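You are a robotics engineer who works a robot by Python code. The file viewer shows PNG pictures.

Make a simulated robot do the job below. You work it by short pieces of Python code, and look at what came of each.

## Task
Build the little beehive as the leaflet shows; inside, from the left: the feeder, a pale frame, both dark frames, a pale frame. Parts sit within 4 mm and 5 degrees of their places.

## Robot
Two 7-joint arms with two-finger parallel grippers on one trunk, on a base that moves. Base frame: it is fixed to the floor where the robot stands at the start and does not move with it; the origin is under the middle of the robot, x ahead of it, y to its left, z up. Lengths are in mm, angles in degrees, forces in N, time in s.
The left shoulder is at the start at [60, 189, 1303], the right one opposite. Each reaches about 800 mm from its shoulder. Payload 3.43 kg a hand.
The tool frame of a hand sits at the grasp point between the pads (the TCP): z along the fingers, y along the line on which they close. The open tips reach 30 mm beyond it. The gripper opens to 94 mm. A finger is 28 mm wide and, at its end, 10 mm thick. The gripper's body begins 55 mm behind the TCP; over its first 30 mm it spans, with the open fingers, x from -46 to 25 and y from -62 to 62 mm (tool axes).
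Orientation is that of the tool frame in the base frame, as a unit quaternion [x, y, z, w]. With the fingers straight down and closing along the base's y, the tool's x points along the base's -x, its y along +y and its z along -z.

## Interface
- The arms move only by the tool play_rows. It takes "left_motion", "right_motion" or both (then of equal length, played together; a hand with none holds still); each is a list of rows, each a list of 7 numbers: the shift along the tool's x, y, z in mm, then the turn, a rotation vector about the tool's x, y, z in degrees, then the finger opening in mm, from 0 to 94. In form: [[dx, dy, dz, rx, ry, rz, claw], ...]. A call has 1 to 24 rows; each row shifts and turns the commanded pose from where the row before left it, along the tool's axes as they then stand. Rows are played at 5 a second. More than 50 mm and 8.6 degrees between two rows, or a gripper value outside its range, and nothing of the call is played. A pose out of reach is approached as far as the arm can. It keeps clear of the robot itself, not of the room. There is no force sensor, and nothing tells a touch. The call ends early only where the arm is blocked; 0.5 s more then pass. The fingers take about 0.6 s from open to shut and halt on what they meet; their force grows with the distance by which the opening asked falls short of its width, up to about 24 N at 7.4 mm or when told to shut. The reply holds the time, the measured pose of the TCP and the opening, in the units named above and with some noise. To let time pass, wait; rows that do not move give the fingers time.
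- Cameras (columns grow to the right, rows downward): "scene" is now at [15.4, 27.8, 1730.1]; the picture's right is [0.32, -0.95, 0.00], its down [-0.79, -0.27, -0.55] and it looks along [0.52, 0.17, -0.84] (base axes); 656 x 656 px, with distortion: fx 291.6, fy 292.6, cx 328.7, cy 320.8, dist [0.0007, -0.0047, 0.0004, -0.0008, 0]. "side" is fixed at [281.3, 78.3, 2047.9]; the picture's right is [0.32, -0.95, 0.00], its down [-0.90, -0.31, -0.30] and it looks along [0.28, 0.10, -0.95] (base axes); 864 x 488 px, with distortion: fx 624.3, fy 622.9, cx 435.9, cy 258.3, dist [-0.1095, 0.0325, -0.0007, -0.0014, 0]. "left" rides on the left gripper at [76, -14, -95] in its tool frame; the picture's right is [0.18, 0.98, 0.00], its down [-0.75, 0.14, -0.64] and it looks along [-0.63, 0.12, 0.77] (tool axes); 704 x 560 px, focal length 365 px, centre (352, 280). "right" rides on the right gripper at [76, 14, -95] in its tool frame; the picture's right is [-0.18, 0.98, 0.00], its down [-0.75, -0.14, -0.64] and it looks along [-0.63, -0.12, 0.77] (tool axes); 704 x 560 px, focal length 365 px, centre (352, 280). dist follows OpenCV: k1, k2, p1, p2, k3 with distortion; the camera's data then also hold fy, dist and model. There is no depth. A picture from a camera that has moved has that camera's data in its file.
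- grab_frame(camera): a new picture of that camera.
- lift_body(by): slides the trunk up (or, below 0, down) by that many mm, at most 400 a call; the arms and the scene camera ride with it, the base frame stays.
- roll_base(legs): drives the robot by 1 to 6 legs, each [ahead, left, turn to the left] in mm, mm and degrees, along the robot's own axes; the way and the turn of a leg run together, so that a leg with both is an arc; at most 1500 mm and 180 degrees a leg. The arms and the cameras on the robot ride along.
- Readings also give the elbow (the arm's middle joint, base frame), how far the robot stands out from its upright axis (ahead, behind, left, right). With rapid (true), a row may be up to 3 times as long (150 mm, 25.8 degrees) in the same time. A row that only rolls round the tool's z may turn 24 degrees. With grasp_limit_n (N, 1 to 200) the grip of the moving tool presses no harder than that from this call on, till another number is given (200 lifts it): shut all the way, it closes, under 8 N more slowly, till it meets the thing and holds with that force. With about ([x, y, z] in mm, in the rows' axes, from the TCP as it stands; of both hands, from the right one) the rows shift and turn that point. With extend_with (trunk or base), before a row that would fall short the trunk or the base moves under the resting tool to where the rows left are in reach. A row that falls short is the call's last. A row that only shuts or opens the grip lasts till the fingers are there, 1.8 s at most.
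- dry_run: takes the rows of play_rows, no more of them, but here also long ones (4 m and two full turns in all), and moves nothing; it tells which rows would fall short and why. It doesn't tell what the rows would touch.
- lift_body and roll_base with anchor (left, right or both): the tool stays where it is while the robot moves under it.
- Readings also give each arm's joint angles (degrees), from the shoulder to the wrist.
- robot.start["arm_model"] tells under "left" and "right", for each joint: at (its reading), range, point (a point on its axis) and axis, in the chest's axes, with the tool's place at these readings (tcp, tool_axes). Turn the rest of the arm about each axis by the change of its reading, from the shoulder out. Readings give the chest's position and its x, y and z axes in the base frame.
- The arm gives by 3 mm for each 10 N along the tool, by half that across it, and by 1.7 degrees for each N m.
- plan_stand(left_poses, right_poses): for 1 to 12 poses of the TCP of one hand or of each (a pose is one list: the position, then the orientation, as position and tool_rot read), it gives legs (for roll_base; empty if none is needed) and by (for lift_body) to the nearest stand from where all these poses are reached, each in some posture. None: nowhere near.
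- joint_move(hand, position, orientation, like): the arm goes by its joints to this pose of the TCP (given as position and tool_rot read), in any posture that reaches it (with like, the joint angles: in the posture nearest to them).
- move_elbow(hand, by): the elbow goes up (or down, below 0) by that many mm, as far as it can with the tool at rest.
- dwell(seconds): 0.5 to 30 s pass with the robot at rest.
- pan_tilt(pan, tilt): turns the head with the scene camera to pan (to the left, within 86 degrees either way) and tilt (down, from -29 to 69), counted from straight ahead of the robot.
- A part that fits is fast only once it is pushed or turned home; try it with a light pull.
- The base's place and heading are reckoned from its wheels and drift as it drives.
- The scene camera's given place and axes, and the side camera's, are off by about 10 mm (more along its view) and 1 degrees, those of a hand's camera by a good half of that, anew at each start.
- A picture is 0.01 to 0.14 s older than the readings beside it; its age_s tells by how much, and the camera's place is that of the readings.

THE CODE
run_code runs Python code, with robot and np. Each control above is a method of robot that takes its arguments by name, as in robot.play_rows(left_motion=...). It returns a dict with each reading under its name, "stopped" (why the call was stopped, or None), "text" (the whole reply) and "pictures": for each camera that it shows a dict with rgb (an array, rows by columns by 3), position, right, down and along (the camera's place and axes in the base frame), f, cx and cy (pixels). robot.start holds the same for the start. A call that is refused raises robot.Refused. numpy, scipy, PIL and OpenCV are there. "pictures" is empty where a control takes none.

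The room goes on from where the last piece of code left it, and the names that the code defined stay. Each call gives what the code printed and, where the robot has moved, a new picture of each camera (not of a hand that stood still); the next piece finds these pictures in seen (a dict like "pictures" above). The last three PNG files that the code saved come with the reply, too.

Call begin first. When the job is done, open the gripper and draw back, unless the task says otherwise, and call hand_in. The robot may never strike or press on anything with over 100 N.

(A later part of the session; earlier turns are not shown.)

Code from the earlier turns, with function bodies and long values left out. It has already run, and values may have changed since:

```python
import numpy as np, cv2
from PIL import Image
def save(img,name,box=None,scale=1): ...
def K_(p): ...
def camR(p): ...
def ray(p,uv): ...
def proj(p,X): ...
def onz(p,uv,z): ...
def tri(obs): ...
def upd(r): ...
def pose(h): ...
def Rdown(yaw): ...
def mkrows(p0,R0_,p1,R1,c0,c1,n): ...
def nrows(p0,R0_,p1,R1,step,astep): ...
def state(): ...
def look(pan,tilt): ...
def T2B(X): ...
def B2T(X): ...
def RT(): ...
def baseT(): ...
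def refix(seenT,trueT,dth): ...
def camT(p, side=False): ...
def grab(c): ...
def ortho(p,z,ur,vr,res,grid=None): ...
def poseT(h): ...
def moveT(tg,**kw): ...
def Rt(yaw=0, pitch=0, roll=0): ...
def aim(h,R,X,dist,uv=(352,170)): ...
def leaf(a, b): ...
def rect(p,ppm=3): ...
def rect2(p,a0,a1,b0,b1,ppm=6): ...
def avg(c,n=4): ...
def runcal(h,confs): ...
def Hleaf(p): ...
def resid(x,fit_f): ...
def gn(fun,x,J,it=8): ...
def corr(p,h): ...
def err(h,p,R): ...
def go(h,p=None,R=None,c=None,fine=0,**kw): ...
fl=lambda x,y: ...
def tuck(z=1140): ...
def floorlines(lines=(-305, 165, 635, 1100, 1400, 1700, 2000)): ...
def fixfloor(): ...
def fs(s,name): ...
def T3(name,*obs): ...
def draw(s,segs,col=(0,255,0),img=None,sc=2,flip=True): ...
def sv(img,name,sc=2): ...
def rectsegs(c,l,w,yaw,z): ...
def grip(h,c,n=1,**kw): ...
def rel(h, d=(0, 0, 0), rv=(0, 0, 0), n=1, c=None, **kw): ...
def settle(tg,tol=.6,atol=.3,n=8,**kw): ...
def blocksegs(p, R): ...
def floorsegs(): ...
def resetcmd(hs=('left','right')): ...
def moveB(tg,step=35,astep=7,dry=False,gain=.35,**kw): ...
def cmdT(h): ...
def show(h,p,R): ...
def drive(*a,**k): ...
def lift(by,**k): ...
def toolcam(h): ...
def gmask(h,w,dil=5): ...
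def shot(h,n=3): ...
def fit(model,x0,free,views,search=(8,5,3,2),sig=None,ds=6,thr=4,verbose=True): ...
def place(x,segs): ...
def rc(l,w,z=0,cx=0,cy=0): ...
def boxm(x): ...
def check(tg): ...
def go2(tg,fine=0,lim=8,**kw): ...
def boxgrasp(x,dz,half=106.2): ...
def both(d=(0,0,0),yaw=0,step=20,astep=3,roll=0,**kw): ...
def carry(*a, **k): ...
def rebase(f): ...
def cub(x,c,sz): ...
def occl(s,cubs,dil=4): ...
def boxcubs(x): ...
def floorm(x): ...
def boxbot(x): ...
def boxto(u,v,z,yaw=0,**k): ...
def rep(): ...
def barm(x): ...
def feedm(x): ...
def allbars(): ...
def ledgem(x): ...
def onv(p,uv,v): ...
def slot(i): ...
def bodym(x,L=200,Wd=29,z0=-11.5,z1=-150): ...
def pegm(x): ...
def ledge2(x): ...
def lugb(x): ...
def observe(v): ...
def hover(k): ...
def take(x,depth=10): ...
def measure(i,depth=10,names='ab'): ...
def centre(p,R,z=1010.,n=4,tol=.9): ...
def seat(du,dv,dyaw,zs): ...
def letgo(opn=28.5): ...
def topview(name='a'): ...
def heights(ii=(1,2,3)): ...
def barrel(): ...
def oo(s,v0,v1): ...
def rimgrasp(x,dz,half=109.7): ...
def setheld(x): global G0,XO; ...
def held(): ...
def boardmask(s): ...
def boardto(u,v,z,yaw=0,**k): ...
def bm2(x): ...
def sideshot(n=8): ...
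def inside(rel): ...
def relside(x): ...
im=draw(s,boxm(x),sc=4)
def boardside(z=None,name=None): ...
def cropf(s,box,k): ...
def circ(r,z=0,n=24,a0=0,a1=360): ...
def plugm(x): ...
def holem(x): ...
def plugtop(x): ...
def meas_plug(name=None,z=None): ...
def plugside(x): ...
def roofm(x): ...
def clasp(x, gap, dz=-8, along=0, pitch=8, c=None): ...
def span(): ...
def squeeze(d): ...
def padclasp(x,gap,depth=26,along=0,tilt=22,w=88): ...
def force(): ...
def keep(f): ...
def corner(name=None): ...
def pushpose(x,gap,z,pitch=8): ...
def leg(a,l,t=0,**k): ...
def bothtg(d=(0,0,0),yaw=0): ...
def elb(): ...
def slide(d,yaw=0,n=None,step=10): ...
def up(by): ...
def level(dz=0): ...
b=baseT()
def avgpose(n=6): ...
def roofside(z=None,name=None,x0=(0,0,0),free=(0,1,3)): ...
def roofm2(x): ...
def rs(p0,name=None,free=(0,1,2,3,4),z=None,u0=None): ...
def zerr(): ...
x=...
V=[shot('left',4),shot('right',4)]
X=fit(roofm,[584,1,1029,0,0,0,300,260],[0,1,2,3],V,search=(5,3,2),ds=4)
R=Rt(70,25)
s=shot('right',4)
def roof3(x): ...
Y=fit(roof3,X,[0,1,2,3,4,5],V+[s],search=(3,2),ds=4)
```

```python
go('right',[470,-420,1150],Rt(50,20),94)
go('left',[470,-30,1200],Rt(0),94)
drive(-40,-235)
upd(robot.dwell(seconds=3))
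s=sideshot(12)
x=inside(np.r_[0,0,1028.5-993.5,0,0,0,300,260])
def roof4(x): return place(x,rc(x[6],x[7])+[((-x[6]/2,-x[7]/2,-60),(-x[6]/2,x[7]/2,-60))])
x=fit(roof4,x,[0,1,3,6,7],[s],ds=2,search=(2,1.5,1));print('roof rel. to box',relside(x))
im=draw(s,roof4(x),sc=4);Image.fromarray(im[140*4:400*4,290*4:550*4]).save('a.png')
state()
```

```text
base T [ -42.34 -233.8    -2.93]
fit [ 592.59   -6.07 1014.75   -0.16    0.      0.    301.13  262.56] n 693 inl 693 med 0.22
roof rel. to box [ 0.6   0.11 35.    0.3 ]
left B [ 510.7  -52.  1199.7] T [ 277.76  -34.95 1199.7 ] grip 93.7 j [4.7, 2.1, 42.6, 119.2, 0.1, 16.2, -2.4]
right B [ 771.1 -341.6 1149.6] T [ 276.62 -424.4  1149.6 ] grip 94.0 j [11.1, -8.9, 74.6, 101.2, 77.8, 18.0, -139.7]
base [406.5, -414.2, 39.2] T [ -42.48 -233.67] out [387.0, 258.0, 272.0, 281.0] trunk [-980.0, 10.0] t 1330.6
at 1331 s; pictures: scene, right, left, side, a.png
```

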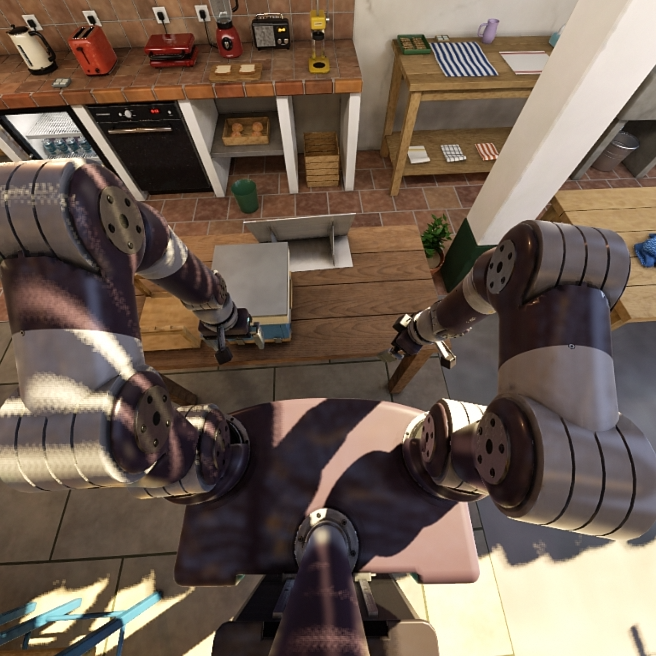

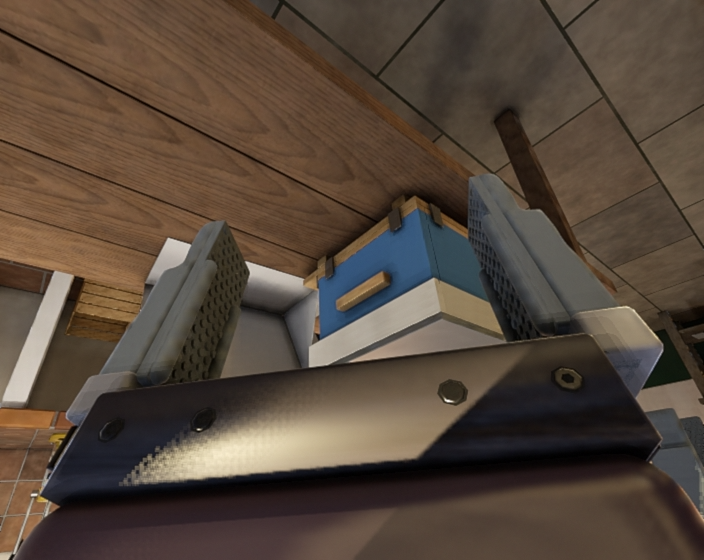

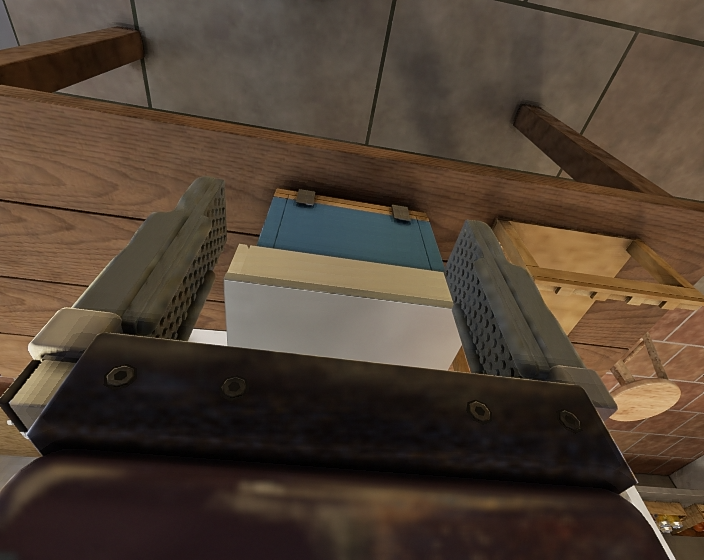

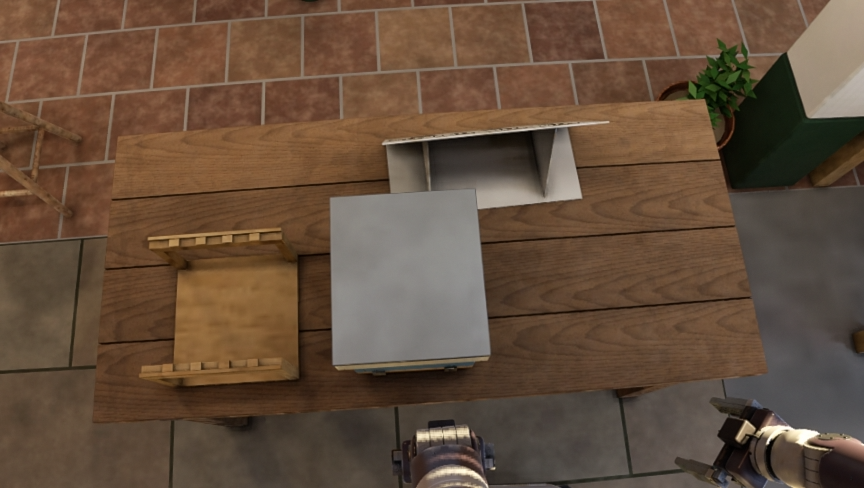

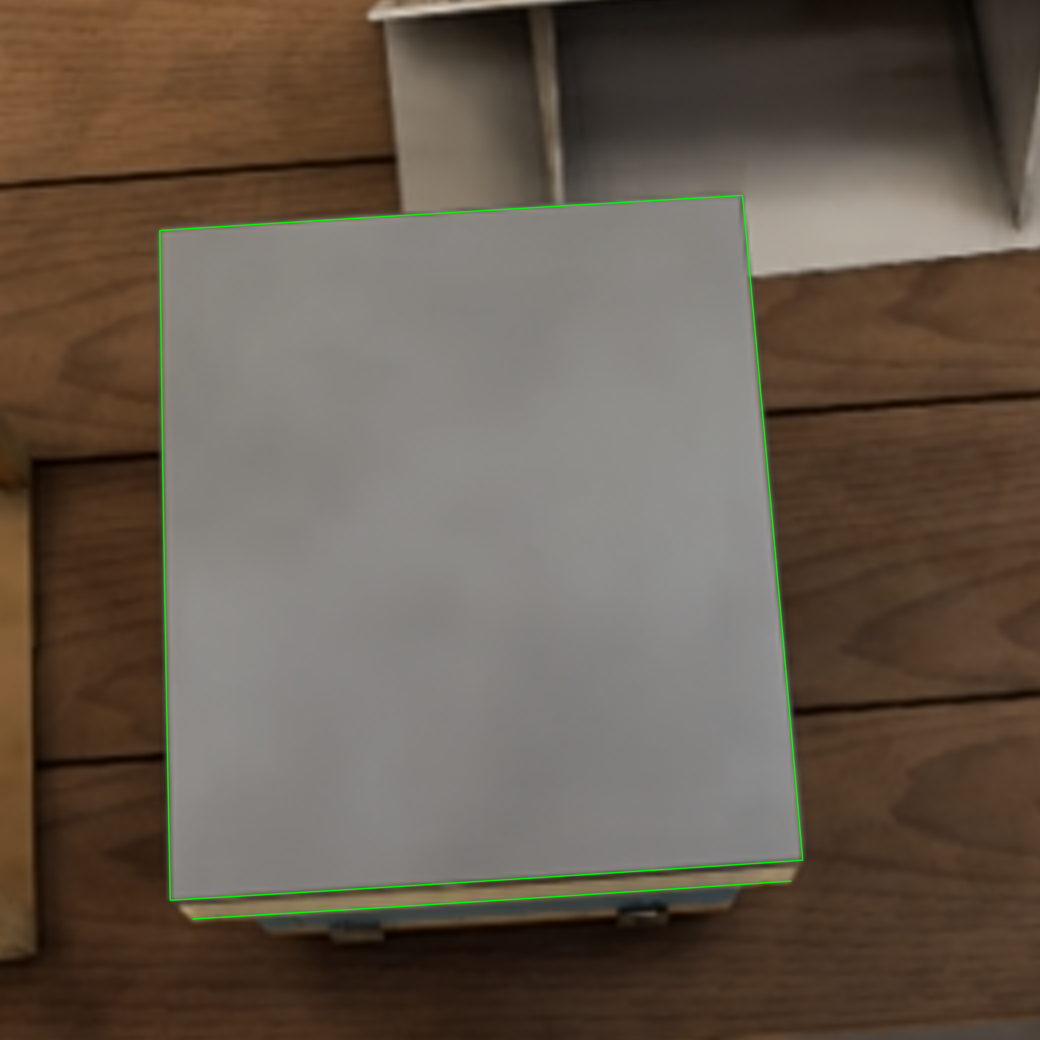

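Request:
hand_in()

```text
Handed in.
```

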